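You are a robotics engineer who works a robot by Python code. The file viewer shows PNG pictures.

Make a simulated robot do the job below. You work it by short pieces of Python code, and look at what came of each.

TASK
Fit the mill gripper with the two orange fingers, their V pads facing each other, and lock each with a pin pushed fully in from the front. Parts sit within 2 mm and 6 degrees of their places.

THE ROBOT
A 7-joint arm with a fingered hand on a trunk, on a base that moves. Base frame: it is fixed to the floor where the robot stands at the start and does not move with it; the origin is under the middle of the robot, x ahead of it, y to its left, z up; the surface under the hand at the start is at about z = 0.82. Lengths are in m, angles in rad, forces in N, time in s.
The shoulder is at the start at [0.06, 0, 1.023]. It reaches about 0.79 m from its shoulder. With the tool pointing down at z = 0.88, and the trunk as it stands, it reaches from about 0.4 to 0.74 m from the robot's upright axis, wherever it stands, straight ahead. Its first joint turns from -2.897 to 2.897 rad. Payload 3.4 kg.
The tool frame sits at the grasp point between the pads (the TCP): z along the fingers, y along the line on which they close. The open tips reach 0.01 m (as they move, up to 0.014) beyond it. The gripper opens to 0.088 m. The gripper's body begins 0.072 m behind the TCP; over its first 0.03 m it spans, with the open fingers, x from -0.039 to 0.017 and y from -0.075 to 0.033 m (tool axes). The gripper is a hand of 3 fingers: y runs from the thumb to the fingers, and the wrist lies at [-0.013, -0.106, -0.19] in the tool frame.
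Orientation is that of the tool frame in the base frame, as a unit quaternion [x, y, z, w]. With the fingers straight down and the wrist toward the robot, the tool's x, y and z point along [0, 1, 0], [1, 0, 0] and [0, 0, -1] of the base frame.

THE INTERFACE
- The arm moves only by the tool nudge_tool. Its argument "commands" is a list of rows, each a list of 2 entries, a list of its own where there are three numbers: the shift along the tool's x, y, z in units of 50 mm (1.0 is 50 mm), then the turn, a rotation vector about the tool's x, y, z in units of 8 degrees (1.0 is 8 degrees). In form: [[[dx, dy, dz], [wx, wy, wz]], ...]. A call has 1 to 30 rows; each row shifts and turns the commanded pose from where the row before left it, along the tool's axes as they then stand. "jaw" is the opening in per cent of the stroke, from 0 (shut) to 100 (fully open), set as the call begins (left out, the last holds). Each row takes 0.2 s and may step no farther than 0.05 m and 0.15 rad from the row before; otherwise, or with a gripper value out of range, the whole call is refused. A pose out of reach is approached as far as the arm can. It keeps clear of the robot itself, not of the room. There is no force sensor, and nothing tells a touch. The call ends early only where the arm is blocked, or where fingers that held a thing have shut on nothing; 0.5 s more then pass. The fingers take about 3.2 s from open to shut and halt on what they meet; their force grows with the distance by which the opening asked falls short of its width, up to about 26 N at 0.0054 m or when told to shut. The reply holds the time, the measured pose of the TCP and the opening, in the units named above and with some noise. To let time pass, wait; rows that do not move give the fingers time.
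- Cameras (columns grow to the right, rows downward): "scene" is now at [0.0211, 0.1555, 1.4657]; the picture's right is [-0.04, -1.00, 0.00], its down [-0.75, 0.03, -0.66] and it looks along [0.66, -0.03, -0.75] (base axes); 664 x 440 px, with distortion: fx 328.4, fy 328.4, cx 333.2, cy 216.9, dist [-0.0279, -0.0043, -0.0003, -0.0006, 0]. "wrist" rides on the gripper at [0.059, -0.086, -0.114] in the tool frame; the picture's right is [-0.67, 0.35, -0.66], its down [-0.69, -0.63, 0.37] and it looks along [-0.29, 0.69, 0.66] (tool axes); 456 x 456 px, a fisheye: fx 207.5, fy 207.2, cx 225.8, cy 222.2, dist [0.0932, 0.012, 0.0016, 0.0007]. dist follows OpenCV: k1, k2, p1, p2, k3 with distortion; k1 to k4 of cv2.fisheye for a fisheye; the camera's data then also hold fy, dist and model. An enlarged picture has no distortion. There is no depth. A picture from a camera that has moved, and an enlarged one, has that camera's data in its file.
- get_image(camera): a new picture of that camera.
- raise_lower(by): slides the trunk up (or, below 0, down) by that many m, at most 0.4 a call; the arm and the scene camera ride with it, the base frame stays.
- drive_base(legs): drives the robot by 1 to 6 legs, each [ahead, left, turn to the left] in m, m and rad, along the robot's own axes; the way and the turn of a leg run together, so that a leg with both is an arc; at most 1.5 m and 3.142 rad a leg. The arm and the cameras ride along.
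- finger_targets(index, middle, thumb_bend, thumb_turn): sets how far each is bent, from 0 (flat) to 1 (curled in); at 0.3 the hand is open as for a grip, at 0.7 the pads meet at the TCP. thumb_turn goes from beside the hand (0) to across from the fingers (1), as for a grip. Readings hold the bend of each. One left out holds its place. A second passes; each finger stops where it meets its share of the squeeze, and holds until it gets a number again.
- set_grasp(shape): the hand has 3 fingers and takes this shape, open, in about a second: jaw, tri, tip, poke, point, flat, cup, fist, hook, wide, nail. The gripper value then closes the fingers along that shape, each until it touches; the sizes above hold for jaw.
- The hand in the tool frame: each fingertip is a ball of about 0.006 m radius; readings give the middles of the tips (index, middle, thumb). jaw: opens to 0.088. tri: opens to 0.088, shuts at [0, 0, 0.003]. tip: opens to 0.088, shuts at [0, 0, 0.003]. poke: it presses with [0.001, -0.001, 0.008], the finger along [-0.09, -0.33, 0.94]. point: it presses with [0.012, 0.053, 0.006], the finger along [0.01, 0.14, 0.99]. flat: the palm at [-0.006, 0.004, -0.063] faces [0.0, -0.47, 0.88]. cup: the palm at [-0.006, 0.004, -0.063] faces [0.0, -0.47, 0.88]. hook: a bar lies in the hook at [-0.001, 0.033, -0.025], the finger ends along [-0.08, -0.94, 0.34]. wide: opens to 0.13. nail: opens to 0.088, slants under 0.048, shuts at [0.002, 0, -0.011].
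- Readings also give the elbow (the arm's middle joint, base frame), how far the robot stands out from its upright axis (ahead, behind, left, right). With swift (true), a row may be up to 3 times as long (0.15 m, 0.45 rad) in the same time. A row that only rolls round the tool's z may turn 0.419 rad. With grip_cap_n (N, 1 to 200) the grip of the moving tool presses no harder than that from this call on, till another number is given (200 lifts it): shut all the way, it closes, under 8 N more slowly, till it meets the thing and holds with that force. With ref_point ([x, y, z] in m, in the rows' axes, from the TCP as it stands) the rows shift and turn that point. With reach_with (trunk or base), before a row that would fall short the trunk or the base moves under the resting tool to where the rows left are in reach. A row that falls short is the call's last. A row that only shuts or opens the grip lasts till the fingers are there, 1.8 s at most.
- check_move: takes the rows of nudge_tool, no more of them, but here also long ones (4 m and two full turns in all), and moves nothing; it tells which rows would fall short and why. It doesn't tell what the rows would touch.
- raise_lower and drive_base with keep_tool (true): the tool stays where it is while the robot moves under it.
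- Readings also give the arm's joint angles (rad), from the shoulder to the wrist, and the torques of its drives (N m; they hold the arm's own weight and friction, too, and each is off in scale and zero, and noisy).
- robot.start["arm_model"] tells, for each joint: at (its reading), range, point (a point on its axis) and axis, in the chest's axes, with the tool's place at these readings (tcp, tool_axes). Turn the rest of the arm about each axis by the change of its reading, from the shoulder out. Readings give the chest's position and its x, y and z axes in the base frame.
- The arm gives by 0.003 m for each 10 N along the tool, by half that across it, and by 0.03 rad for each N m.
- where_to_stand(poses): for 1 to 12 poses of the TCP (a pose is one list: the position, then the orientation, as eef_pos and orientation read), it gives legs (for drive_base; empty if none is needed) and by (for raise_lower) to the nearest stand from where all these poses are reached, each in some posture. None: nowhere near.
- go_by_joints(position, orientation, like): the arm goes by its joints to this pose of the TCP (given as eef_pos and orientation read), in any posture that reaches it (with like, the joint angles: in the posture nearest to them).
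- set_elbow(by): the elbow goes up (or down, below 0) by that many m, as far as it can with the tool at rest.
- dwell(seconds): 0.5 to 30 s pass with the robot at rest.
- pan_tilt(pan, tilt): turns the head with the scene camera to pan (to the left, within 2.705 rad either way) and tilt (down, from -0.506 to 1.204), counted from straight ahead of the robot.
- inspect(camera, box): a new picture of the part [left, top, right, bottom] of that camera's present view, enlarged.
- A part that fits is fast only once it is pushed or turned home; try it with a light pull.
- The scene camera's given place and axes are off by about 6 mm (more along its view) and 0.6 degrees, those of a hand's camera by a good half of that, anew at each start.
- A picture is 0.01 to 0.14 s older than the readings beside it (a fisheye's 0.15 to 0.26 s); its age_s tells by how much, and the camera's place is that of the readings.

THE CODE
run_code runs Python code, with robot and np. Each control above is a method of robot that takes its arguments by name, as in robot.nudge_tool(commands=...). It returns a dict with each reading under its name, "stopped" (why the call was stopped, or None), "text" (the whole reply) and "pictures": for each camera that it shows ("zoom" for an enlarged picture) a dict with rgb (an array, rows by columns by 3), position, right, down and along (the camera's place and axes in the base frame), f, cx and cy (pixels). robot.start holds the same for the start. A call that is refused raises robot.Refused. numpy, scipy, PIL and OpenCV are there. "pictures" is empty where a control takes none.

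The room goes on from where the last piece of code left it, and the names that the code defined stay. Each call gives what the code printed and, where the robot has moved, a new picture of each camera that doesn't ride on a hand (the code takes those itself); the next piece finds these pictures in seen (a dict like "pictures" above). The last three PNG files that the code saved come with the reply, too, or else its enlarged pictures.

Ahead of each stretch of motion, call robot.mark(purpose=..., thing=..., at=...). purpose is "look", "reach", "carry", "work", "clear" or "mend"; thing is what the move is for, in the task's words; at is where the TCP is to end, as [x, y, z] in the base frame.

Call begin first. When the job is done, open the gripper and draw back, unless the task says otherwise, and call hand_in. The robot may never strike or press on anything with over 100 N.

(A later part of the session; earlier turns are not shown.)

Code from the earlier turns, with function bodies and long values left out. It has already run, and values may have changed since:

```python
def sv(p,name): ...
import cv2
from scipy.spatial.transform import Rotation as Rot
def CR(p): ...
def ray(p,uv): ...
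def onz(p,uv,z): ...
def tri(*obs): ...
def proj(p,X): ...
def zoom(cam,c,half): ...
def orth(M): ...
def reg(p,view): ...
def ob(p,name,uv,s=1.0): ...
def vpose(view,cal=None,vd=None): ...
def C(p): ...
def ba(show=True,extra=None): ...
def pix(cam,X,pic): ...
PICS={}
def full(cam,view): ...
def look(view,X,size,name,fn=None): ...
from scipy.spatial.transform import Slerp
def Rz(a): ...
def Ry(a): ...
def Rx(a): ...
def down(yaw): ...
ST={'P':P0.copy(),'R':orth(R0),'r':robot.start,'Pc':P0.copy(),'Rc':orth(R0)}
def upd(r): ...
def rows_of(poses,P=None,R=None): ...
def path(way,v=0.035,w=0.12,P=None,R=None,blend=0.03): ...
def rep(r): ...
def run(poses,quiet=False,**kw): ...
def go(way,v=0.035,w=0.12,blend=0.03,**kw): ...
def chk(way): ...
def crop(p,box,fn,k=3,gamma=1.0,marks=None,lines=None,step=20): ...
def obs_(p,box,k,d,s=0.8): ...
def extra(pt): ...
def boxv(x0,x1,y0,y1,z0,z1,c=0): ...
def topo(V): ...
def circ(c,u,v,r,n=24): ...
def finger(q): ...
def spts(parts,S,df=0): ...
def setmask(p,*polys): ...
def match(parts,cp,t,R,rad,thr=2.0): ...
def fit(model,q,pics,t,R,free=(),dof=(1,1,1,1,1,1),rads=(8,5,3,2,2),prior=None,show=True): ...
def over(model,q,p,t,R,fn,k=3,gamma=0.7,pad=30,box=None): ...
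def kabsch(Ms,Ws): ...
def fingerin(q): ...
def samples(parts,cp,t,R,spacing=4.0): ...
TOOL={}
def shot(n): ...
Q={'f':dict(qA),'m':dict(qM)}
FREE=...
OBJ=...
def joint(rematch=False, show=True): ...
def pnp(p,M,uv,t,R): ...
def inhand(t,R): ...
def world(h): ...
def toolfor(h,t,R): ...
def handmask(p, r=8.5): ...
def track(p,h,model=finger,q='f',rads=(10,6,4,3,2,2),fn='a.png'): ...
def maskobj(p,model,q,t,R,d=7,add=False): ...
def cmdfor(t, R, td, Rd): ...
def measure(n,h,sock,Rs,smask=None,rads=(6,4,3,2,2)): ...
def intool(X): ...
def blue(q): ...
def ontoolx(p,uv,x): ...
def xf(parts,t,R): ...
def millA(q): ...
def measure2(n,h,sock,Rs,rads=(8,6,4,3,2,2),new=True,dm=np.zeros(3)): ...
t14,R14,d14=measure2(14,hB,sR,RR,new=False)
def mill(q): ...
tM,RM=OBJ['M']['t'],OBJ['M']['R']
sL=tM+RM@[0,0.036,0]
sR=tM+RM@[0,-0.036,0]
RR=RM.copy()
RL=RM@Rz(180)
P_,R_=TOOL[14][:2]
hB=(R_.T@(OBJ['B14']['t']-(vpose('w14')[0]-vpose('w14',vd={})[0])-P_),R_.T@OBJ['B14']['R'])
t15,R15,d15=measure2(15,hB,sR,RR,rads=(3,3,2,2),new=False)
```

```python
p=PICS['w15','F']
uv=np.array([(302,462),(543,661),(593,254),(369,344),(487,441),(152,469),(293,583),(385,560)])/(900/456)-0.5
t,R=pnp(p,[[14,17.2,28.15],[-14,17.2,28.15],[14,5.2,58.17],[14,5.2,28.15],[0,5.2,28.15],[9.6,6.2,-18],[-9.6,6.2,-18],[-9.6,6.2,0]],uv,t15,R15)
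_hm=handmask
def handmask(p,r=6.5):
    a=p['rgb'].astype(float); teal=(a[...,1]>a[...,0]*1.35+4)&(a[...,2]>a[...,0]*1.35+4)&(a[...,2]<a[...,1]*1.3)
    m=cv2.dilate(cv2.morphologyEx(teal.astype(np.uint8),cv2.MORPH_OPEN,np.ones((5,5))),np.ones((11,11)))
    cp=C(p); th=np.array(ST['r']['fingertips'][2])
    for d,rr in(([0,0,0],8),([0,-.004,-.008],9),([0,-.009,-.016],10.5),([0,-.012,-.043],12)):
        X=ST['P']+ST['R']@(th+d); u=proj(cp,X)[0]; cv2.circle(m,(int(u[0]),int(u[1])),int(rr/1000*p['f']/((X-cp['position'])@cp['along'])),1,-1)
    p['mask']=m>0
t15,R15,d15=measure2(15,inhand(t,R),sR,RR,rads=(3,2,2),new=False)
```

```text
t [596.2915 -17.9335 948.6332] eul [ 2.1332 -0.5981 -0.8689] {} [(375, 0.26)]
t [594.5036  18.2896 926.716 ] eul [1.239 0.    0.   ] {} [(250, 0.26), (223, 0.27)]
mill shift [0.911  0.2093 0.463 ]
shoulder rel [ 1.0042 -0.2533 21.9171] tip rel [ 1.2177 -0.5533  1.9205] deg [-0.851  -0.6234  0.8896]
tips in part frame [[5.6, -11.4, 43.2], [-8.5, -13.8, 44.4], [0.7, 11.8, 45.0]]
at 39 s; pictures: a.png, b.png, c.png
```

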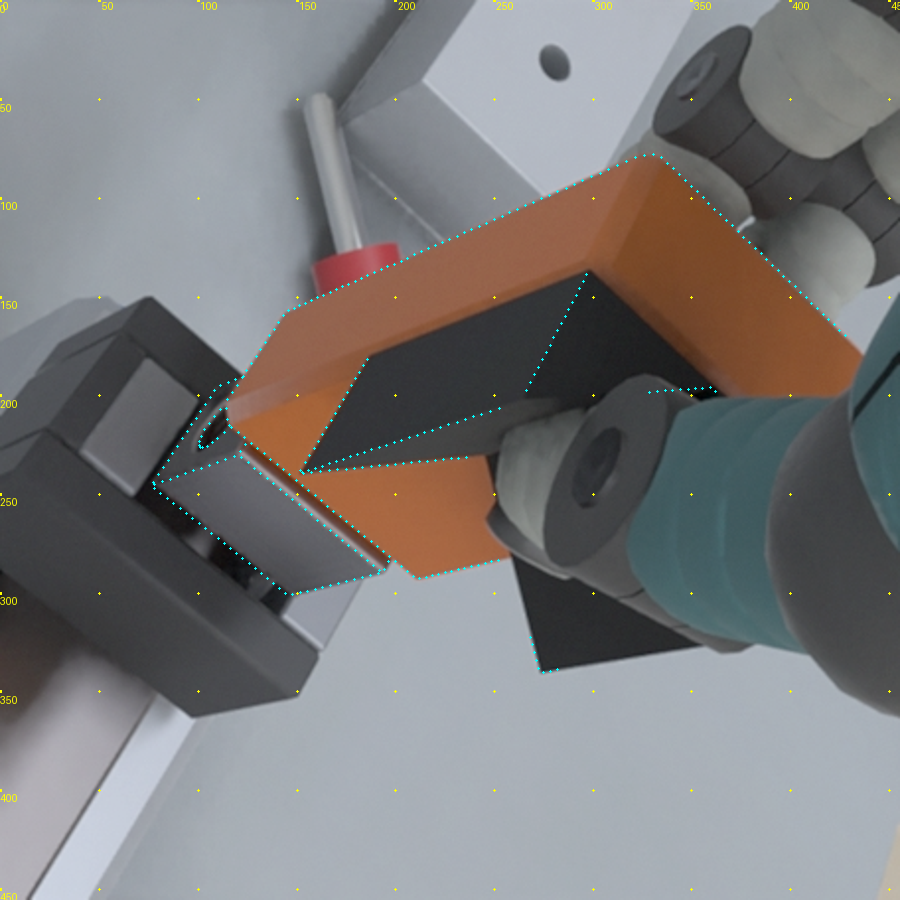

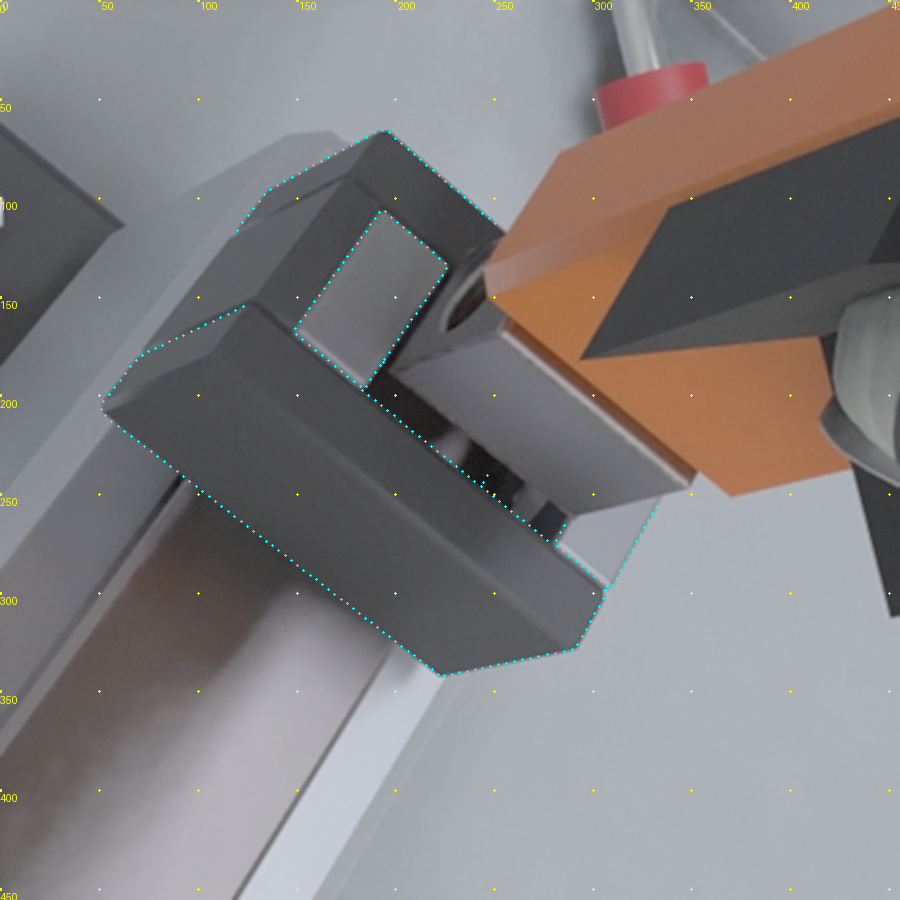

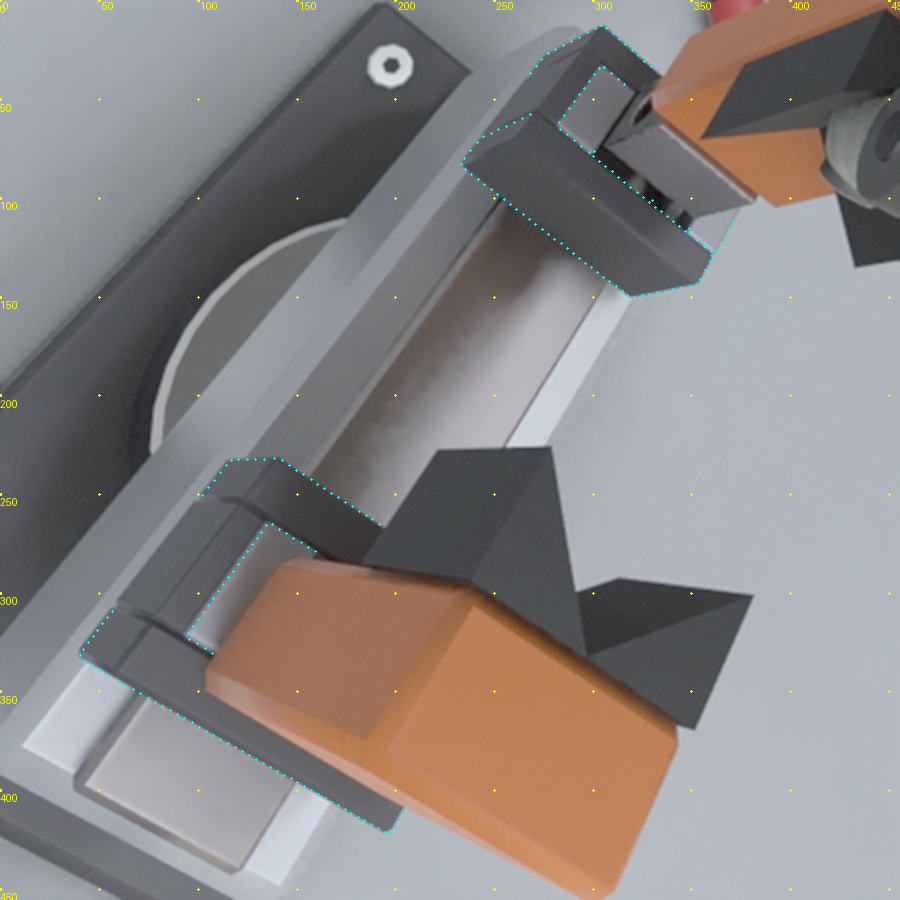

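```python
_fit=fit
def score(model,q,p,t,R):
    cp=C(p); parts=model(q); m=match(parts,cp,t,R,2)
    if not m: return 0
    e=((proj(cp,spts(parts,m[0])@R.T+t)-m[1])*m[2]).sum(1); return float((m[3]*np.exp(-0.5*(e/0.6)**2)).sum())
def rfit(model,q,pics,t,R,n=10,sd=2.5,piv=None,**kw):
    rng=np.random.default_rng(0); best=None; piv=ST['P'] if piv is None else piv
    for i in range(n):
        D=Rot.from_rotvec(np.radians(rng.normal(0,sd,3))*(i>1)).as_matrix(); tt=piv+D@(t-piv)+rng.normal(0,0.0005,3)*(i>1)
        _,t2,R2=_fit(model,q,pics,tt,D@R,rads=(3,2,2) if i==0 else (8,5,3,2,2),show=False,**kw); sc=sum(score(model,q,p,t2,R2) for p in pics)
        if best is None or sc>best[0]: best=(sc,t2,R2)
    return _fit(model,q,pics,best[1],best[2],rads=(2,),**kw)
def measure2(n,h,sock,Rs,new=True,dm=np.zeros(3)):
    w,s=shot(n) if new else ('w%d'%n,'s%d'%n); t,R=world(h)
    p2=look(w,t+R@[0,0,0.022],0.075,'F'); handmask(p2)
    t0,R0=t.copy(),R.copy()
    occ=[('occ',((x[1]/1000@RM.T+tM+dm)-t0)@R0*1000) for x in mill(Q['m'])[7:] if x[0]!='loop']
    def fm(q): return finger(q)+occ
    _,t,R=rfit(fm,Q['f'],[p2],t,R)
    p1=look(w,sock+[0,0,-0.005],0.07,'sock'); maskobj(p1,finger,Q['f'],t,R)
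    p0=look(w,tM+[0,0,-0.005],0.11,'socks'); maskobj(p0,finger,Q['f'],t,R)
    _,tm,Rm=fit(millA,Q['m'],[p1,p0],tM+dm,RM,dof=(1,1,1,0,0,0),rads=(8,5,3,2,2))
    print('mill shift',(tm-tM)*1000)
    print('shoulder rel',RM.T@(t-sock-(tm-tM))*1000,'tip rel',RM.T@(t+R@[0,0,-.02]-sock-(tm-tM))*1000,'deg',np.degrees(Rot.from_matrix(R@Rs.T).as_rotvec()))
    over(fm,Q['f'],p2,t,R,'a.png',box=[0,0,456,456],k=1.6); over(millA,Q['m'],p1,tm,RM,'b.png',box=[0,0,456,456],k=1.6,gamma=0.55)
    return t,R,tm-tM
hB=inhand(t15,R15)
P1,R1=cmdfor(t15,R15,sR+d15+[0,0,0.0215],RR)
r=run([(P1+[0,0,-z],R1) for z in(0,0.001,0.0035,0.006,0.009)])
t16,R16,d16=measure2(16,hB,sR,RR,dm=d15)
```

```text
stopped None
  clock 40.4
  eef_pos [0.5956, -0.0214, 0.9885]
  gripper_width 0.0092
  bend [0.68, 0.67, 0.63, 1.0]
  fingertips [[0.0043, 0.0078, 0.0041], [-0.0098, 0.0103, 0.003], [-0.0008, -0.0154, 0.0023]]
  joint angles [-0.421, 0.915, -0.625, 0.803, -0.166, 1.532, 1.562]
  joint torques [-0.56, -19.24, -3.44, -3.4, -0.37, -0.07, 0.08]
  elbow [0.2722, 0.0756, 1.1575]
  chest position [0.0002, 0.001, 1.0222]
  err mm [-0.2652 -0.7196  2.4749] deg [-0.0557  0.0753  0.2159]
t [593.3887 -19.1474 938.6115] eul [ 1.1833 -0.0934 -0.0739] {} [(322, 0.24)]
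t [593.0415  17.0324 925.8091] eul [1.239 0.    0.   ] {} [(192, 0.25), (202, 0.15)]
mill shift [-0.5511 -1.048  -0.4439]
shoulder rel [-0.4352 -0.1788 12.8024] tip rel [-0.4026 -0.2047 -7.1976] deg [-0.0719 -0.0949 -0.0558]
at 40 s; pictures: scene, a.png, b.png
```

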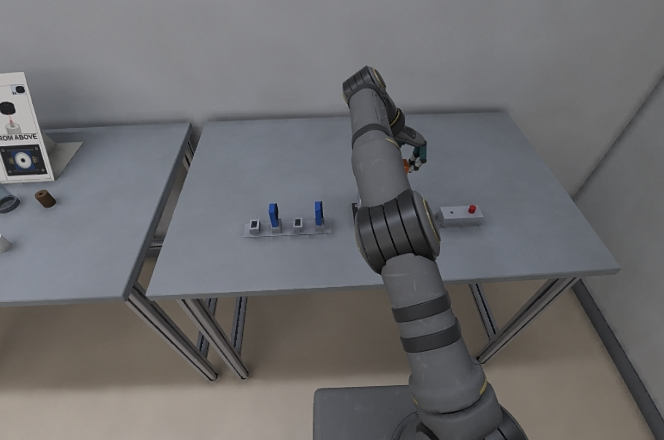

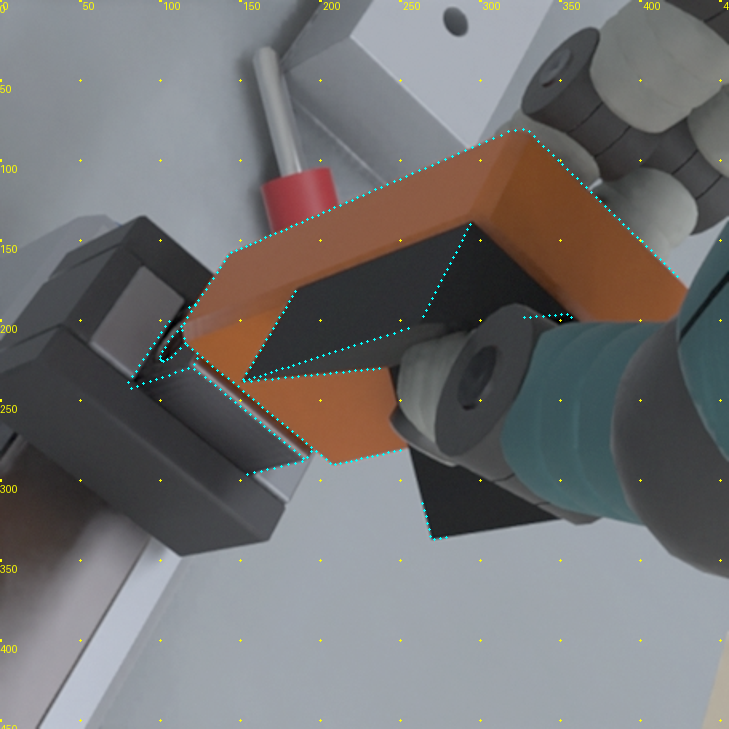

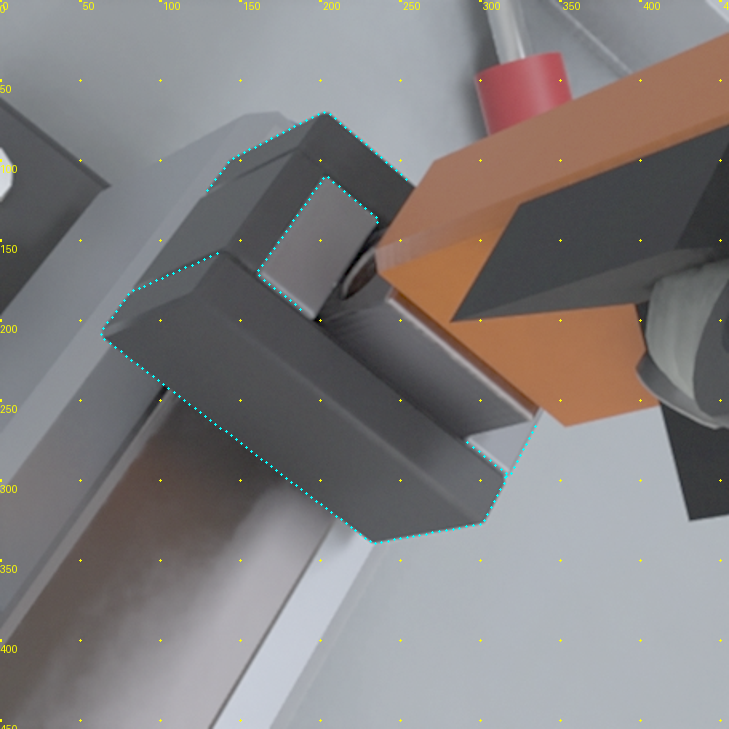

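```python
hB=inhand(t16,R16)
Pc,Rc=ST['Pc'].copy(),ST['Rc'].copy()
robot.mark(purpose='work',thing='orange finger pressed into the right socket',at=(Pc+[0,0,-0.014]).tolist())
r=run([(Pc+[0.0003,0.0001,-z],Rc) for z in(0.003,0.007,0.010,0.0125,0.014)])
t17,R17,d17=measure2(17,hB,sR,RR,dm=np.zeros(3))
p=look('w17',[0.575,-0.15,0.835],0.13,'pins','c.png')
```

```text
stopped None
  clock 41.8
  eef_pos [0.5954, -0.0204, 0.9753]
  gripper_width 0.0096
  bend [0.68, 0.67, 0.63, 1.0]
  fingertips [[0.0043, 0.0078, 0.0041], [-0.0098, 0.0103, 0.003], [-0.0008, -0.0154, 0.0023]]
  joint angles [-0.433, 0.915, -0.625, 0.848, -0.166, 1.494, 1.581]
  joint torques [-0.66, -15.62, -1.71, -1.99, 0.06, 0.22, -0.04]
  elbow [0.2697, 0.0747, 1.1616]
  chest position [-0.0001, 0.0009, 1.0223]
  err mm [-0.7652  0.1804  3.2749] deg [ 0.0596 -0.0386  0.2154]
t [593.8562 -18.3481 926.7332] eul [ 1.3835 -0.3733 -0.0597] {} [(238, 0.2)]
t [593.0596  18.3247 926.9366] eul [1.239 0.    0.   ] {} [(182, 0.25), (199, 0.25)]
mill shift [-0.533   0.2443  0.6836]
shoulder rel [ 0.0035 -0.6814 -0.2035] tip rel [  0.1338  -0.7019 -20.203 ] deg [-0.0511 -0.3745  0.1443]
at 42 s; pictures: scene, a.png, b.png, c.png
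```

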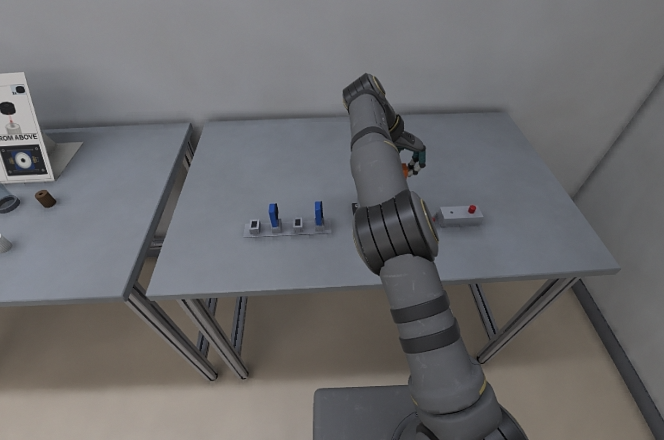

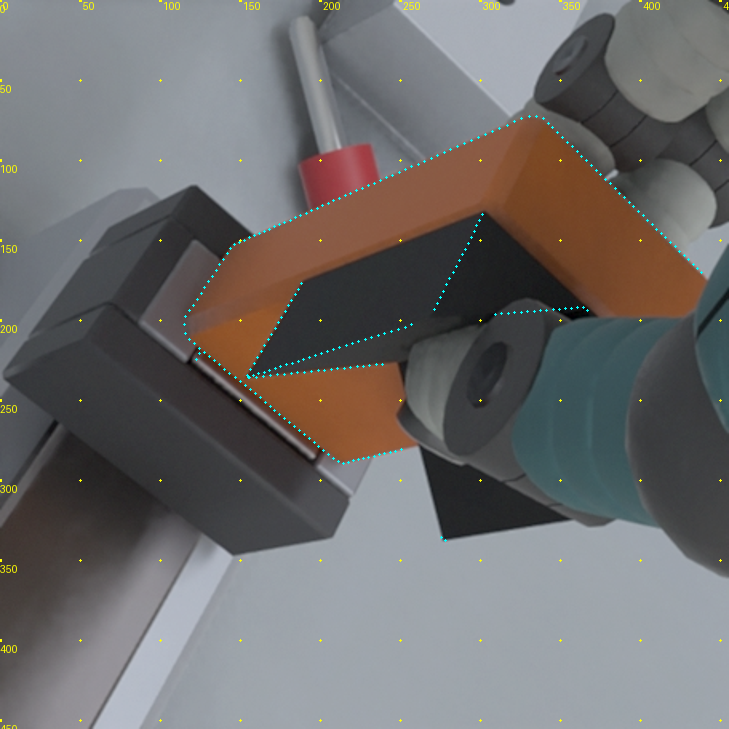

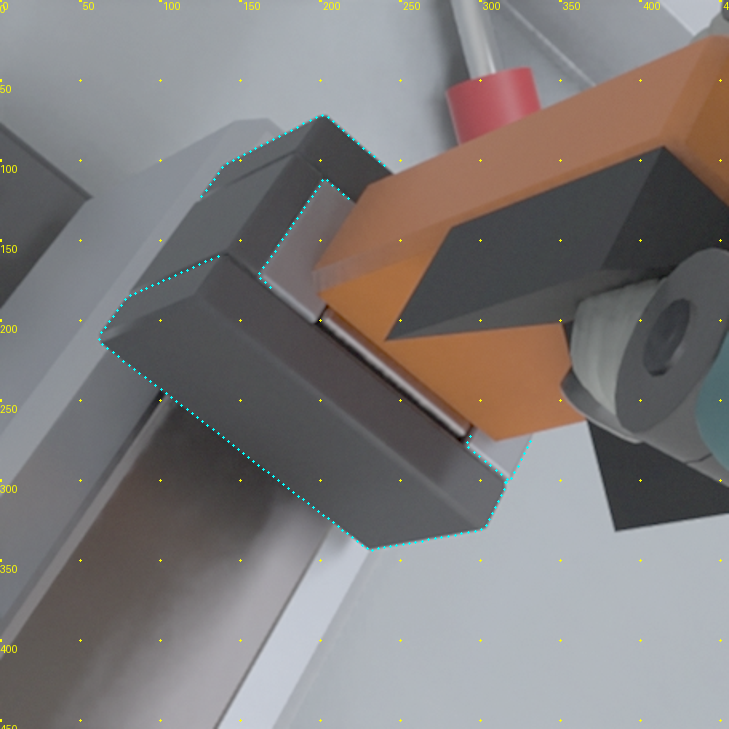

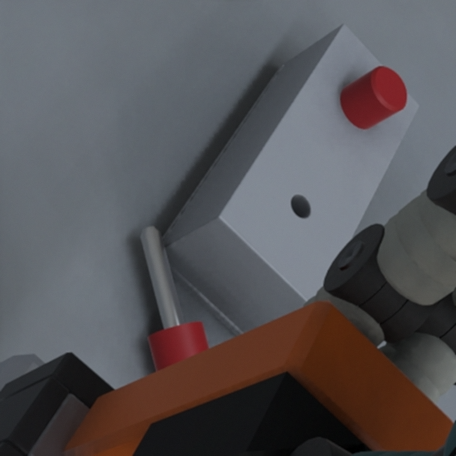

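```python
def ring(x,r,n=32): return circ([x,0,0],[0,1,0],[0,0,1],r,n)
PP=dict(hl=16,hr=8,sl=34,sr=3,hc=0.8,tc=1.5)
def pin(q):
    return [('sil',np.vstack([ring(-q['hl'],q['hr']-q['hc']),ring(-q['hl']+q['hc'],q['hr']),ring(-q['hc'],q['hr']),ring(0,q['hr']-q['hc'])])),
            ('sil',np.vstack([ring(0,q['sr']),ring(q['sl']-q['tc'],q['sr']),ring(q['sl'],q['sr']-1.2)]))]
def pinhead(q): return pin(q)[:1]
def frameX(d):
    x=np.array(d,float)/np.linalg.norm(d); y=np.cross([0,0,1.],x) if abs(x[2])<0.9 else np.array([0,1.,0]); y-=x*(x@y); y/=np.linalg.norm(y); return np.array([x,y,np.cross(x,y)]).T
e=tri((C(PICS['s1','pins']),(155,280)),(C(PICS['w6','pins']),(153,155)))[0]
tp=tri((C(PICS['w17','pins']),(149,231)),(C(PICS['w6','pins']),(258,99)))[0]
print(e,tp,np.linalg.norm(tp-e))
R1_=frameX(tp-e); t1_=e+R1_[:,0]*0.016
setmask(PICS['s1','pins'],[(260,118),(228,195),(268,325),(664,325),(664,100)]); setmask(PICS['w17','pins'],[(90,390),(320,295),(456,400),(456,456),(60,456)])
qP_,tP1,RP1=fit(pin,PP,[PICS['s1','pins'],PICS['w6','pins'],PICS['w17','pins']],t1_,R1_,free=('hl','hr','sl','sr'),dof=(1,1,1,0,1,1),rads=(5,3,2,2))
over(pin,qP_,PICS['w6','pins'],tP1,RP1,'a.png',k=5); over(pin,qP_,PICS['w17','pins'],tP1,RP1,'b.png',k=5)
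top=tri((C(PICS['s1','pins']),(586,125)),(C(PICS['w17','pins']),(388,89)),(C(PICS['w6','pins']),(371,283)))[0]
_,tP2,RP2=fit(pinhead,qP_,[dict(PICS['s1','pins'],mask=None),PICS['w6','pins'],PICS['w17','pins']],top-[0,0,0.016],frameX([0,0,-1]),dof=(1,1,1,0,0,0),rads=(5,3,2,2))
def holder(q): return [('all',boxv(-q['a'],q['a'],-q['b'],q['b'],-q['h'],0))]
qH,tHo,RHo=fit(holder,dict(a=20,b=50,h=34),[dict(PICS['s1','pins'],mask=None),PICS['w6','pins'],PICS['w17','pins']],tP2+RM@[0,0.025,0],RM,free=('a','b','h'),dof=(1,1,1,0,0,1),rads=(5,3,2,2))
over(holder,qH,PICS['w6','pins'],tHo,RHo,'c.png',k=3)
print('pin1 head mid',tP1+RP1@[-.008,0,0],'in holder',RHo.T@(tP1+RP1@[-.008,0,0]-tHo),'tip',RHo.T@(tP1+RP1@[qP_['sl']/1000,0,0]-tHo))
cs=C(PICS['s2','mill']); print('plate FR',onz(cs,(523,391),0.826),'body',onz(cs,(510,206),0.895),'fitting',onz(cs,(533,233),0.865))
```

```text
[ 0.5579 -0.105   0.8252] [ 0.5933 -0.1325  0.8271] 0.04488116818848318
t [ 570.5732 -115.2705  825.6018] eul [-39.0945  -0.887    0.0307] {'hl': np.float64(16.71), 'hr': np.float64(7.99), 'sl': np.float64(32.77), 'sr': np.float64(3.01)} [(85, 0.21), (85, 0.5), (74, 0.32)]
solution.py:74: UserWarning: Gimbal lock detected. Setting third angle to zero since it is not possible to uniquely determine all angles.
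t [ 568.6172 -207.8614  853.2482] eul [ 0. 90.  0.] {} [(57, 0.25), (51, 0.51), (54, 0.26)]
t [ 568.098  -182.7747  853.7142] eul [1.258 0.    0.   ] {'a': np.float64(19.88), 'b': np.float64(49.9), 'h': np.float64(35.09)} [(285, 0.25), (232, 0.26), (267, 0.52)]
pin1 head mid [ 0.5644 -0.1102  0.8255] in holder [-0.0021  0.0726 -0.0282] tip [ 0.0289  0.0462 -0.0276]
plate FR [ 0.5469 -0.0516  0.826 ] body [ 0.5741 -0.0403  0.895 ] fitting [ 0.5887 -0.0564  0.865 ]
at 42 s; pictures: a.png, b.png, c.png
```

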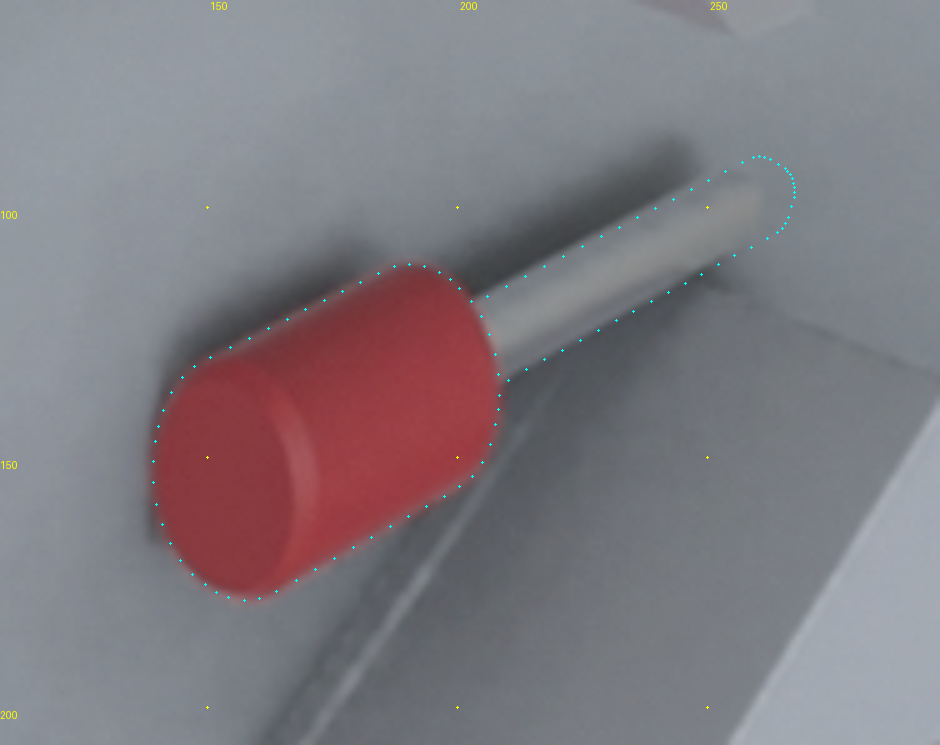

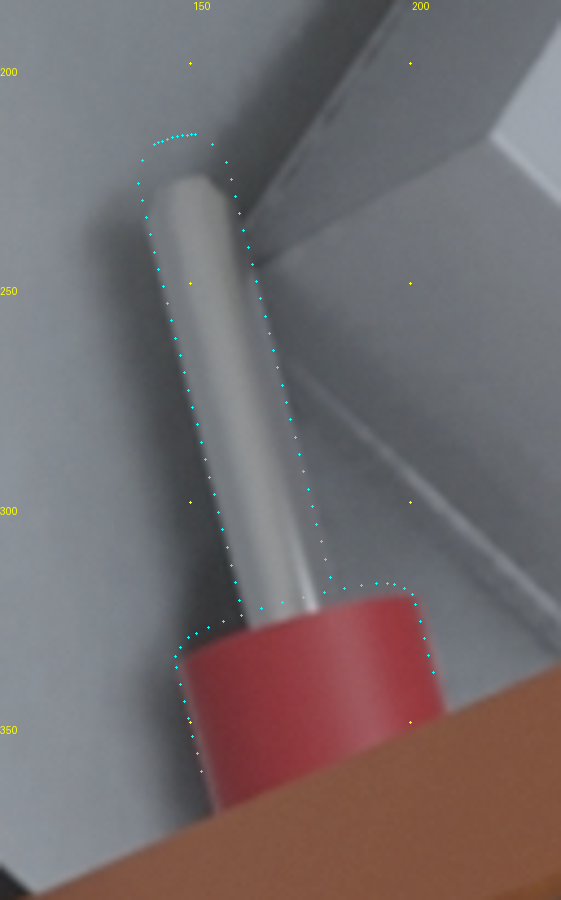

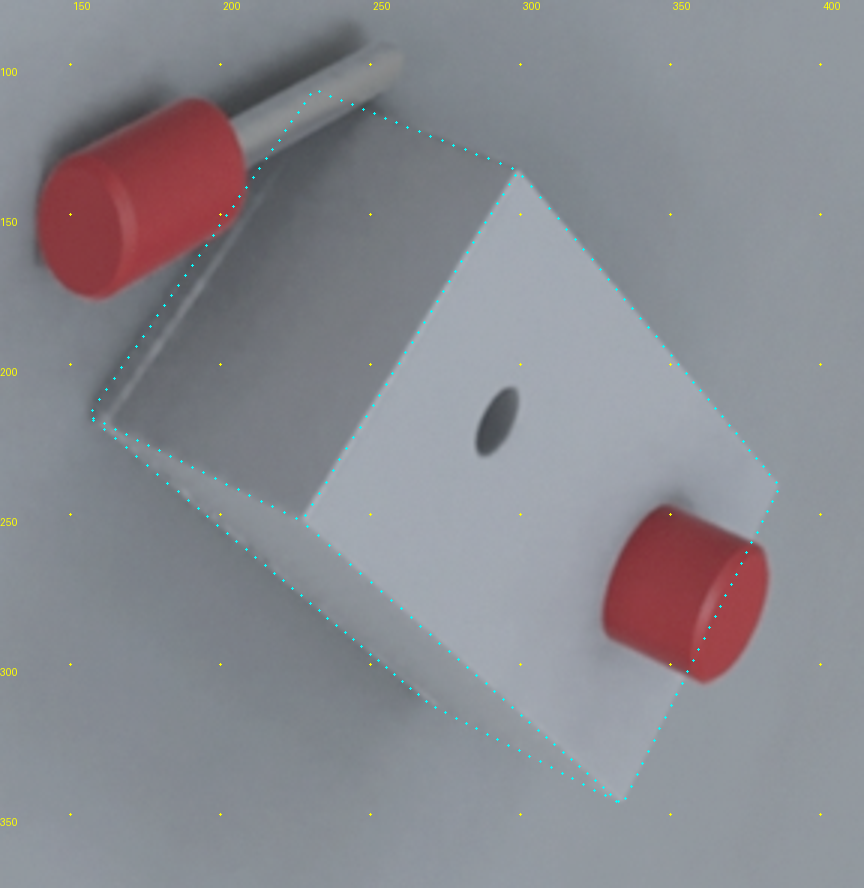

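```python
Q['p']=dict(qP_,sl=30,hl=16)
p=look('w17',ST['P']+ST['R']@[0,0,0.012],0.10,'hand')
mk=[];ln=[]
for b in(0,20,35,50,70,90,120,135):
    d=np.array([-np.cos(np.radians(b)),0,np.sin(np.radians(b))]); ln.append(proj(C(p),ST['P']+(np.array([0,-0.002,0.003])+np.outer([0.008,0.038],d))@ST['R'].T))
crop(p,None,'a.png',2,0.7,lines=ln,step=1000)
def gpin(beta,sg):
    # tool axes in the pin frame (X toward the tip, Z up); sg=+1: tip toward tool +x
    b=np.radians(beta); z=np.array([np.sin(b),0,-np.cos(b)]); y=np.array([0,-sg,0.]); G=np.array([np.cross(y,z),y,z]).T
    return np.array([-0.009,0,0])-0.003*z,G
g2,G2=gpin(60,1)
RP2=Rz(85)@Ry(90); tP2[2]=tHo[2]
kP,kR=tP2+RP2@g2,RP2@G2; print(kP,kR)
hL=sL+RM@[-0.0168,0,-0.0094]; hR=sR+RM@[-0.0168,0,-0.0094]
iP,iR=hL+RM@g2,RM@G2
print('wrist',kP+kR@[-0.013,-0.106,-0.19],'cam',kP+kR@[0.059,-0.086,-0.114]); print('wrist',iP+iR@[-0.013,-0.106,-0.19],'cam',iP+iR@[0.059,-0.086,-0.114])
chk([(ST['Pc']+[0,0,0.035],ST['Rc']),(kP+[0,0,0.05],kR),(kP,kR),(kP+[0,0,0.05],kR),(iP+[-0.07,0,0.01],iR),(iP,iR)])
```

```text
[ 0.5687 -0.2064  0.8653] [[ 0.0755  0.9962 -0.0436]
 [ 0.8627 -0.0872 -0.4981]
 [-0.5     0.     -0.866 ]]
wrist [ 0.4704 -0.1137  1.0364] cam [ 0.4925 -0.0912  0.9345]
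wrist [0.3911 0.1557 1.0021] cam [0.4934 0.1379 1.0264]
every row is in reach
fingertips at the last pose, as now bent (base frame): [[0.57, 0.045, 0.921], [0.562, 0.043, 0.909], [0.566, 0.068, 0.918]]
at 42 s; pictures: scene, a.png
```

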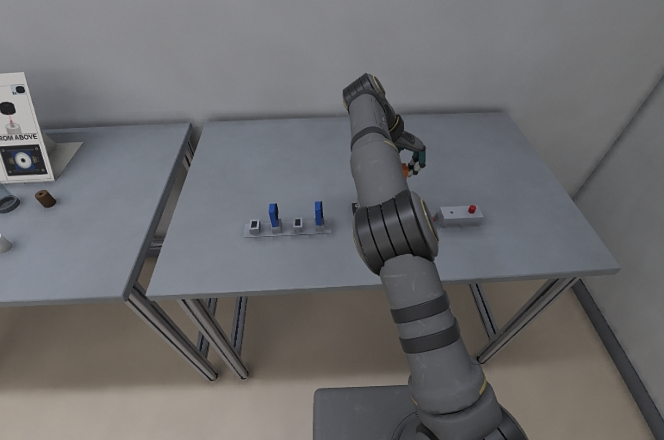

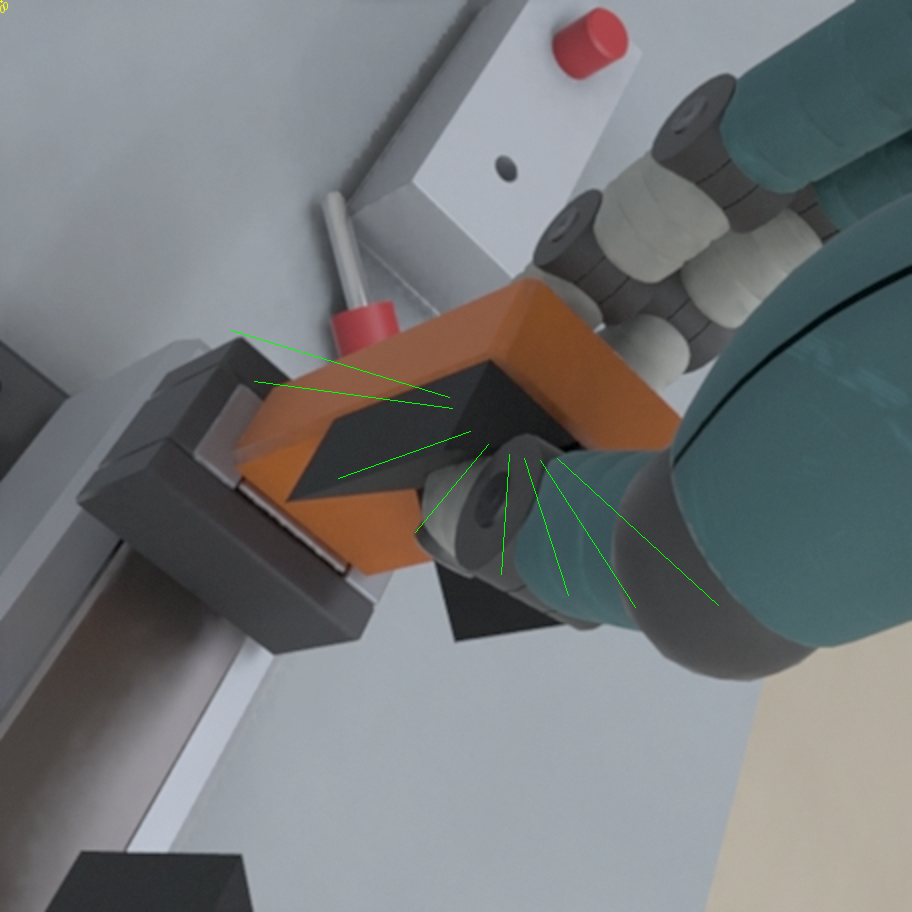

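```python
def seg(a,b,r0,r1,n=5): return [(np.array(a)*(1-f)+np.array(b)*f,r0*(1-f)+r1*f) for f in np.linspace(0,1,n)]
def handsph(h=0.02):
    S={'thumb':seg([0,-h,.003],[0,-h-.009,-.016],.007,.011,3)+seg([0,-h-.009,-.016],[0,-h/2-.021,-.043],.011,.012,3)+seg([0,-h/2-.021,-.05],[0,-.028,-.085],.014,.02,3),
       'index':seg([0,h,.003],[0,h+.008,-.009],.0065,.01,3)+seg([0,h+.008,-.009],[.004,h/2+.022,-.03],.01,.011,3)+seg([.004,h/2+.022,-.03],[.008,.022,-.065],.011,.012,3),
       'palm':seg([-.008,.005,-.08],[-.011,-.06,-.12],.03,.036,4),'wrist':seg([-.011,-.06,-.12],[-.013,-.106,-.19],.04,.055,4),
       'cam':seg([.064,-.095,-.123],[0,-.08,-.15],.025,.015,4)}
    return S
def obst():
    return {'table':([0.385,-0.6,0.7],[1.2,0.56,0.818]),'holder':([.547,-.234,.8],[.589,-.1325,.854]),'mill':([.571,-.057,.8],[.617,.078,.904]),'plate':([.547,-.053,.8],[.64,.09,.827]),
            'sockL':([.576,.042,.9],[.616,.066,.927]),'sockR':([.577,-.03,.9],[.617,-.006,.927]),'fingL':([.578,.036,.92],[.608,.064,.985]),'fingR':([.58,-.028,.92],[.609,0,.985]),'rack':([.54,.163,.8],[.577,.35,.903])}
def clear(poses,h=0.02,lim=0.03):
    out={}
    for P,R in poses:
        for n,L in handsph(h).items():
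            for c,r in L:
                X=P+R@c
                for k,(lo,hi) in obst().items():
                    d=np.linalg.norm(np.maximum(0,np.maximum(np.array(lo)-X,X-np.array(hi))))-r; out[n,k]=min(out.get((n,k),9),d)
    print({k:round(v*1000) for k,v in out.items() if v<lim})
Pc,Rc=ST['Pc'].copy(),ST['Rc'].copy()
mid=Slerp([0,1],Rot.from_matrix([Rc,kR]))
ps=path([(Pc+[0,0,0.04],Rc),([0.56,-0.15,0.99],mid(0.65).as_matrix()),(kP+[0,0,0.03],kR)],blend=0.018,w=0.13)
clear(ps[3:]); print(len(ps)); print(np.array([p_[0] for p_ in ps[:5]]))
```

```text
{('thumb', 'fingR'): 12}
15
[[ 0.5962 -0.0206  0.9884]
 [ 0.5947 -0.0257  1.0097]
 [ 0.5905 -0.0408  1.0086]
 [ 0.5861 -0.0566  1.0059]
 [ 0.5817 -0.0723  1.0032]]
at 42 s; pictures: none, as the robot has not moved
```

```python
ps=path([(Pc+[0,0,0.05],Rc),([0.56,-0.15,0.995],mid(0.65).as_matrix()),(kP+[0,0,0.035],kR)],v=0.03,blend=0.015,w=0.13)
robot.mark(purpose='clear',thing='orange finger in the right socket',at=(Pc+[0,0,0.05]).tolist())
r=run([(Pc,Rc)],jaw=34,quiet=True); print(r['gripper_width'],r['fingertips'])
robot.mark(purpose='reach',thing='pin in its holder',at=kP.tolist())
r=run(ps)
r=robot.set_grasp(shape='tip'); upd(r); rep(r)
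w,s=shot(18); look(w,ST['P']+ST['R']@[0,0,0.0],0.16,'hand','a.png'); look(s,ST['P'],0.16,'hand','b.png'); look(s,tM+[0,0,0.015],0.14,'socks','c.png')
```

```text
0.0287 [[0.0053, 0.0216, 0.004], [-0.0086, 0.0213, 0.003], [-0.001, -0.0221, 0.0027]]
  stopped None
  clock 46.8
  eef_pos [0.5682, -0.2074, 0.8995]
  gripper_width 0.0286
  bend [0.56, 0.56, 0.57, 1.0]
  fingertips [[0.0053, 0.0216, 0.004], [-0.0086, 0.0213, 0.003], [-0.001, -0.0221, 0.0027]]
  joint angles [-0.072, 0.552, -0.426, 1.712, -0.571, 0.204, 0.22]
  joint torques [0.24, -13.97, -2.04, -3.37, 0.01, -0.3, 0.03]
  elbow [0.2249, -0.001, 1.2322]
  chest position [-0.0001, 0.0006, 1.0222]
  err mm [-0.548  -1.0329 -0.8123] deg [-0.0343 -0.3388 -0.0263]
  stopped None
  clock 47.7
  eef_pos [0.5681, -0.2077, 0.8991]
  gripper_width 0.088
  bend [0.3, 0.91, 0.3, 0.97]
  fingertips [[0.0, 0.0489, 0.0016], [-0.0078, -0.0033, -0.0358], [-0.0002, -0.0503, 0.0015]]
  joint angles [-0.072, 0.553, -0.428, 1.712, -0.571, 0.202, 0.22]
  joint torques [-0.32, -14.43, -1.94, -3.65, -0.01, -0.24, 0.04]
  elbow [0.2249, -0.001, 1.2322]
  chest position [-0.0001, 0.0006, 1.0222]
  err mm [-0.648  -1.3329 -1.2123] deg [-0.0361 -0.3807 -0.1826]
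at 48 s; pictures: scene, a.png, b.png, c.png
```

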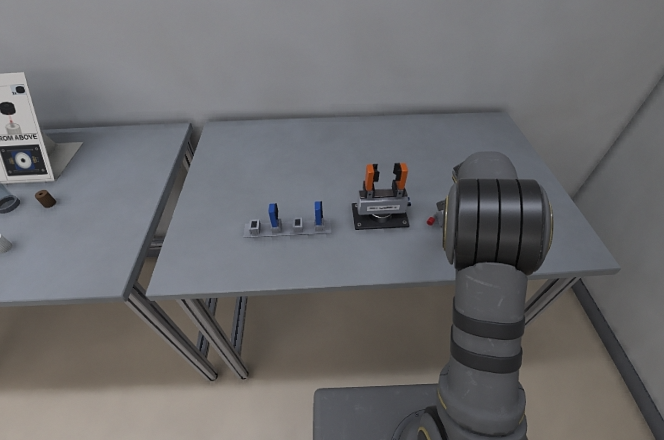

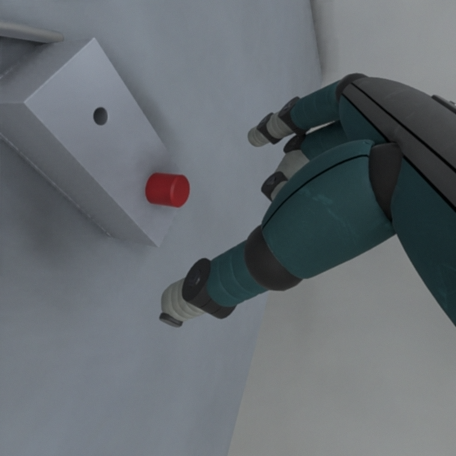

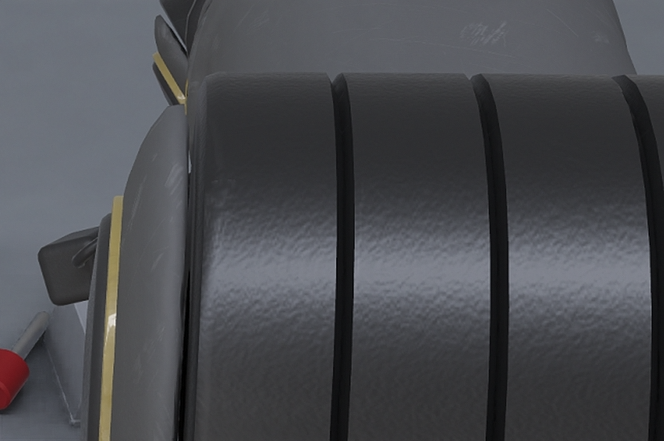

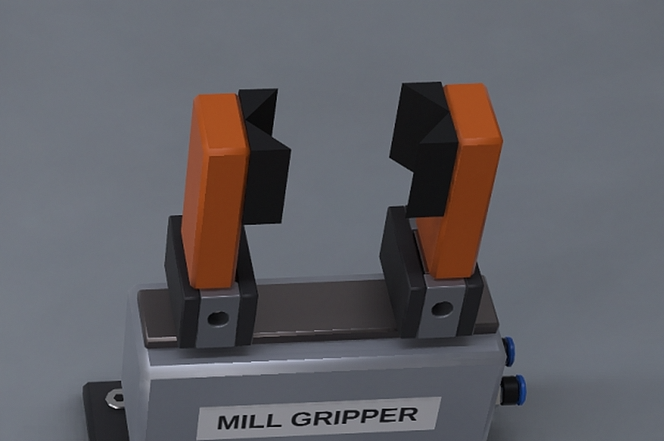

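```python
def holder2(q):
    return [('all',boxv(-20,20,-50,50,-q['h'],0))]+[('loop',circ([0,25,0.05],[1,0,0],[0,1,0],q['r']),np.array([0,0,1.]))]+xf(pinhead(dict(Q['p'],hl=q['hl'],hr=q['hr'])),np.array([q['px'],-25+q['py'],0.]),Ry(90))
p=look('w18',tHo+[0,0,-0.005],0.11,'holder'); p2=look('w18',tP2+[0,0,0.008],0.06,'pin')
qH2,tH18,RH18=fit(holder2,dict(h=35,r=3.5,hl=16,hr=8,px=0,py=0),[p,p2],tHo,RHo,free=('r','hl','hr','px','py'),dof=(1,1,1,0,0,1),rads=(10,6,4,2,2))
over(holder2,qH2,p2,tH18,RH18,'a.png',box=[0,0,456,456],k=1.6)
t2=tH18+RH18@np.array([qH2['px'],-25+qH2['py'],0])/1000; print(t2,tP2)
look('w18',tP1,0.09,'pin1','c.png')
kP2=ST['Pc']+(t2+RP2@g2-ST['P']); print(kP2,kP)
```

```text
t [ 570.3498 -183.2645  854.2781] eul [1.3295 0.     0.    ] {'r': np.float64(3.73), 'hl': np.float64(16.61), 'hr': np.float64(7.92), 'px': np.float64(-0.31), 'py': np.float64(0.31)} [(396, 0.21), (236, 0.24)]
[ 0.5706 -0.208   0.8543] [ 0.5686 -0.2079  0.8537]
[ 0.5714 -0.2051  0.8671] [ 0.5687 -0.2064  0.8653]
at 48 s; pictures: a.png, c.png
```

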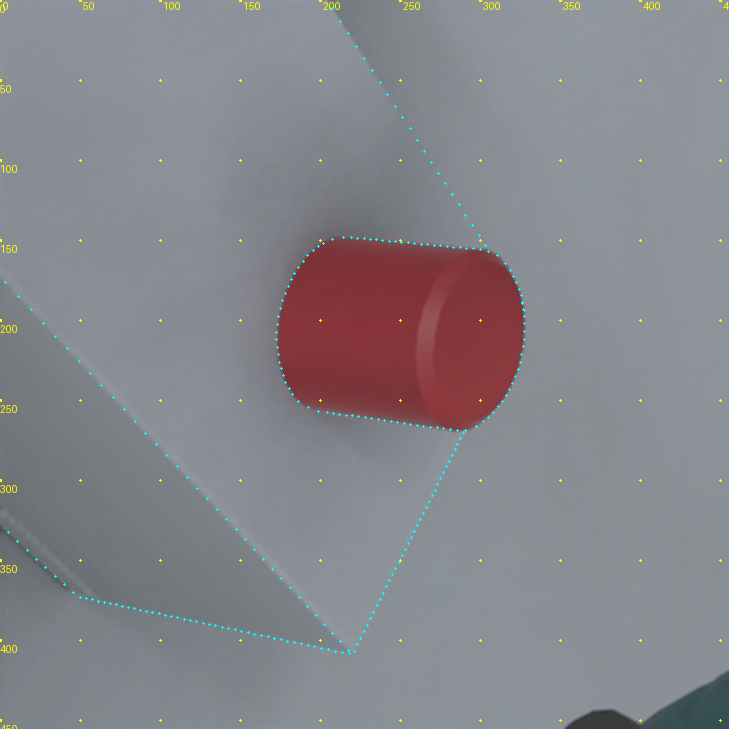

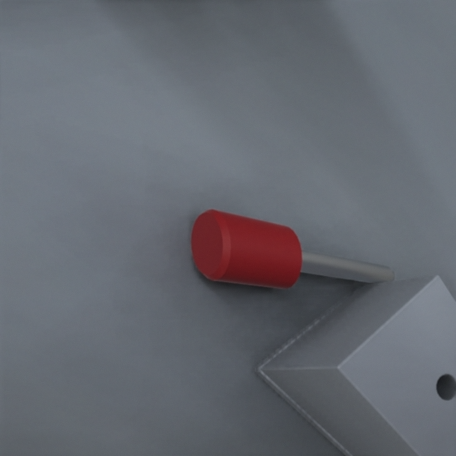

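```python
kP2=np.array([0.571,-0.2058,0.8675])
robot.mark(purpose='reach',thing='pin in its holder',at=kP2.tolist())
r=go([(kP2,kR)],v=0.004,jaw=30)
w,s=shot(19)
p=look(w,tHo+[0,0,-0.005],0.11,'holder'); p2=look(w,tP2+[0,0,0.008],0.06,'pin'); handmask(p); handmask(p2)
_,tH19,RH19=fit(holder2,qH2,[p,p2],tH18,RH18,dof=(1,1,1,0,0,1),rads=(10,6,4,2,2))
t2=tH19+RH19@np.array([qH2['px'],-25+qH2['py'],0])/1000
TT=np.array(ST['r']['fingertips'])@ST['R'].T+ST['P']
print('tips in pin frame',(TT-t2)@RP2*1000)
crop(p2,None,'a.png',2,0.7,marks=proj(C(p2),TT),step=50); print(proj(C(p2),TT))
```

```text
stopped None
  clock 50.1
  eef_pos [0.5707, -0.2058, 0.8686]
  gripper_width 0.0262
  bend [0.58, 0.93, 0.59, 1.0]
  fingertips [[-0.0001, 0.0193, 0.0032], [-0.0069, -0.0026, -0.0394], [0.0003, -0.0201, 0.0034]]
  joint angles [-0.115, 0.642, -0.482, 1.709, -0.571, 0.14, 0.276]
  joint torques [-0.66, -14.35, -2.87, -3.3, -0.02, -0.3, 0.07]
  elbow [0.2393, 0.0033, 1.2117]
  chest position [0.0, 0.0006, 1.0222]
  err mm [-0.3  0.   1.1] deg [-0.1105  0.1919 -0.2537]
t [ 570.1621 -182.7912  852.8734] eul [1.2962 0.     0.    ] {} [(372, 0.24), (171, 0.26)]
tips in pin frame [[-12.948  -19.4251  -0.0809]
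 [-53.2754   2.2786  15.5159]
 [-12.6989  19.9745   0.3393]]
[[310.7122 111.5618]
 [531.7642 176.7631]
 [202.7231 328.9308]]
at 50 s; pictures: scene, a.png
```

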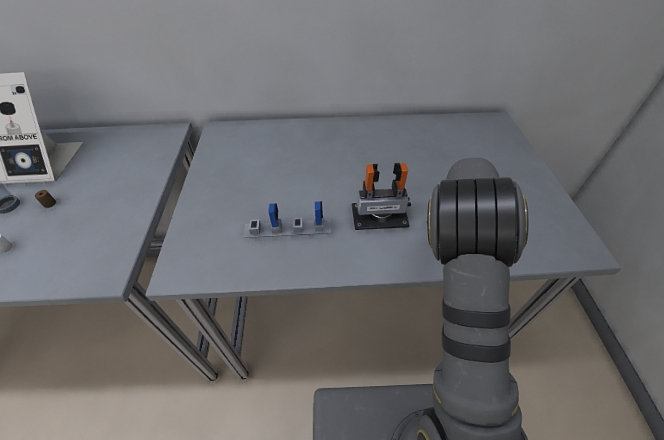

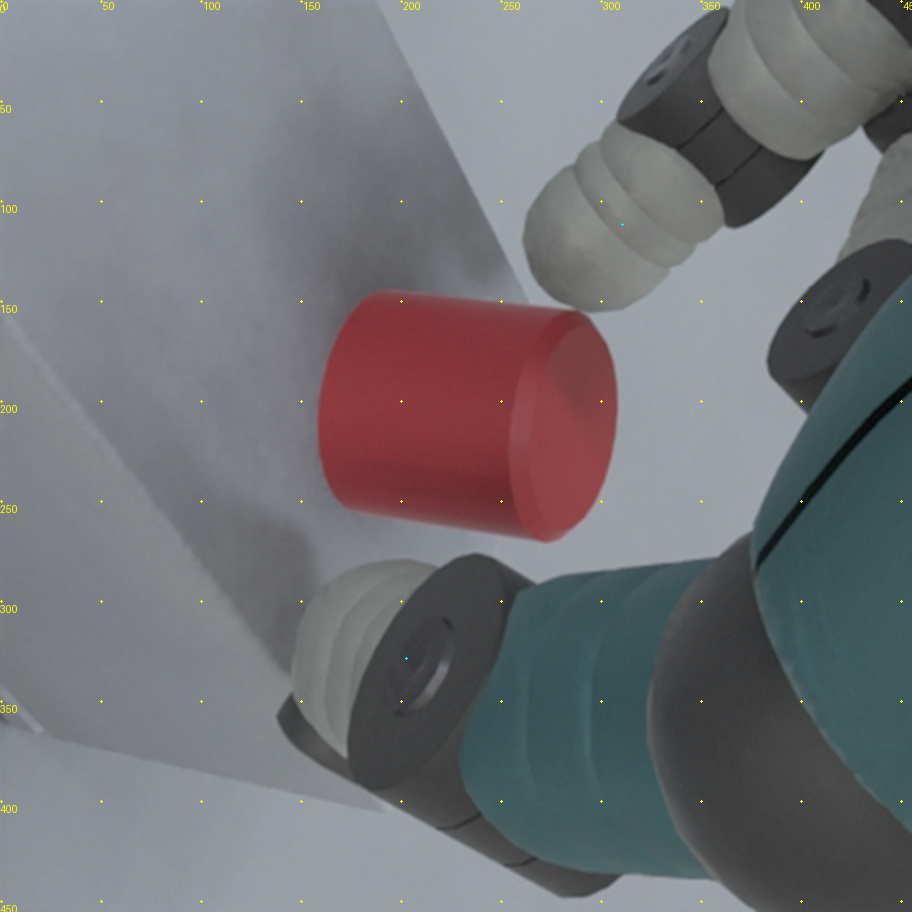

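```python
kP3=kP2+[0,0,-0.0027]
r=run([(kP3,kR)],jaw=24,quiet=True)
r=run([(kP3,kR)],jaw=0,grip_cap_n=10)
w,s=shot(20)
p=look(w,tHo+[0,0,-0.005],0.11,'holder'); p2=look(w,tP2+[0,0,0.008],0.06,'pin'); handmask(p); handmask(p2)
_,tH20,RH20=fit(holder2,qH2,[p],tH19,RH19,dof=(1,1,1,0,0,1),rads=(10,6,4,2,2))
t2=tH20+RH20@np.array([qH2['px'],-25+qH2['py'],0])/1000
TT=np.array(ST['r']['fingertips'])@ST['R'].T+ST['P']
print('tips in pin frame',(TT-t2)@RP2*1000)
over(holder2,qH2,p2,tH20,RH20,'a.png',box=[0,0,456,456],k=2)
```

```text
stopped None
  clock 51.8
  eef_pos [0.5691, -0.2052, 0.8658]
  gripper_width 0.0158
  bend [0.64, 0.99, 0.64, 1.0]
  fingertips [[0.0001, 0.013, 0.003], [-0.0068, -0.0028, -0.0472], [0.0, -0.0106, 0.0023]]
  joint angles [-0.122, 0.651, -0.49, 1.71, -0.569, 0.131, 0.283]
  joint torques [-0.15, -13.97, -1.93, -2.87, 0.04, -0.05, 0.03]
  elbow [0.2404, 0.0064, 1.2096]
  chest position [-0.0002, 0.0007, 1.0222]
  err mm [-1.9  0.6  1. ] deg [-0.1105  0.1919 -0.2537]
t [ 569.097  -182.7342  855.2589] eul [1.2453 0.     0.    ] {} [(362, 0.26)]
tips in pin frame [[ -7.8551 -12.5683   0.7168]
 [-54.7867   2.998   20.0146]
 [ -8.5853  11.0281   1.0862]]
at 52 s; pictures: scene, a.png
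```

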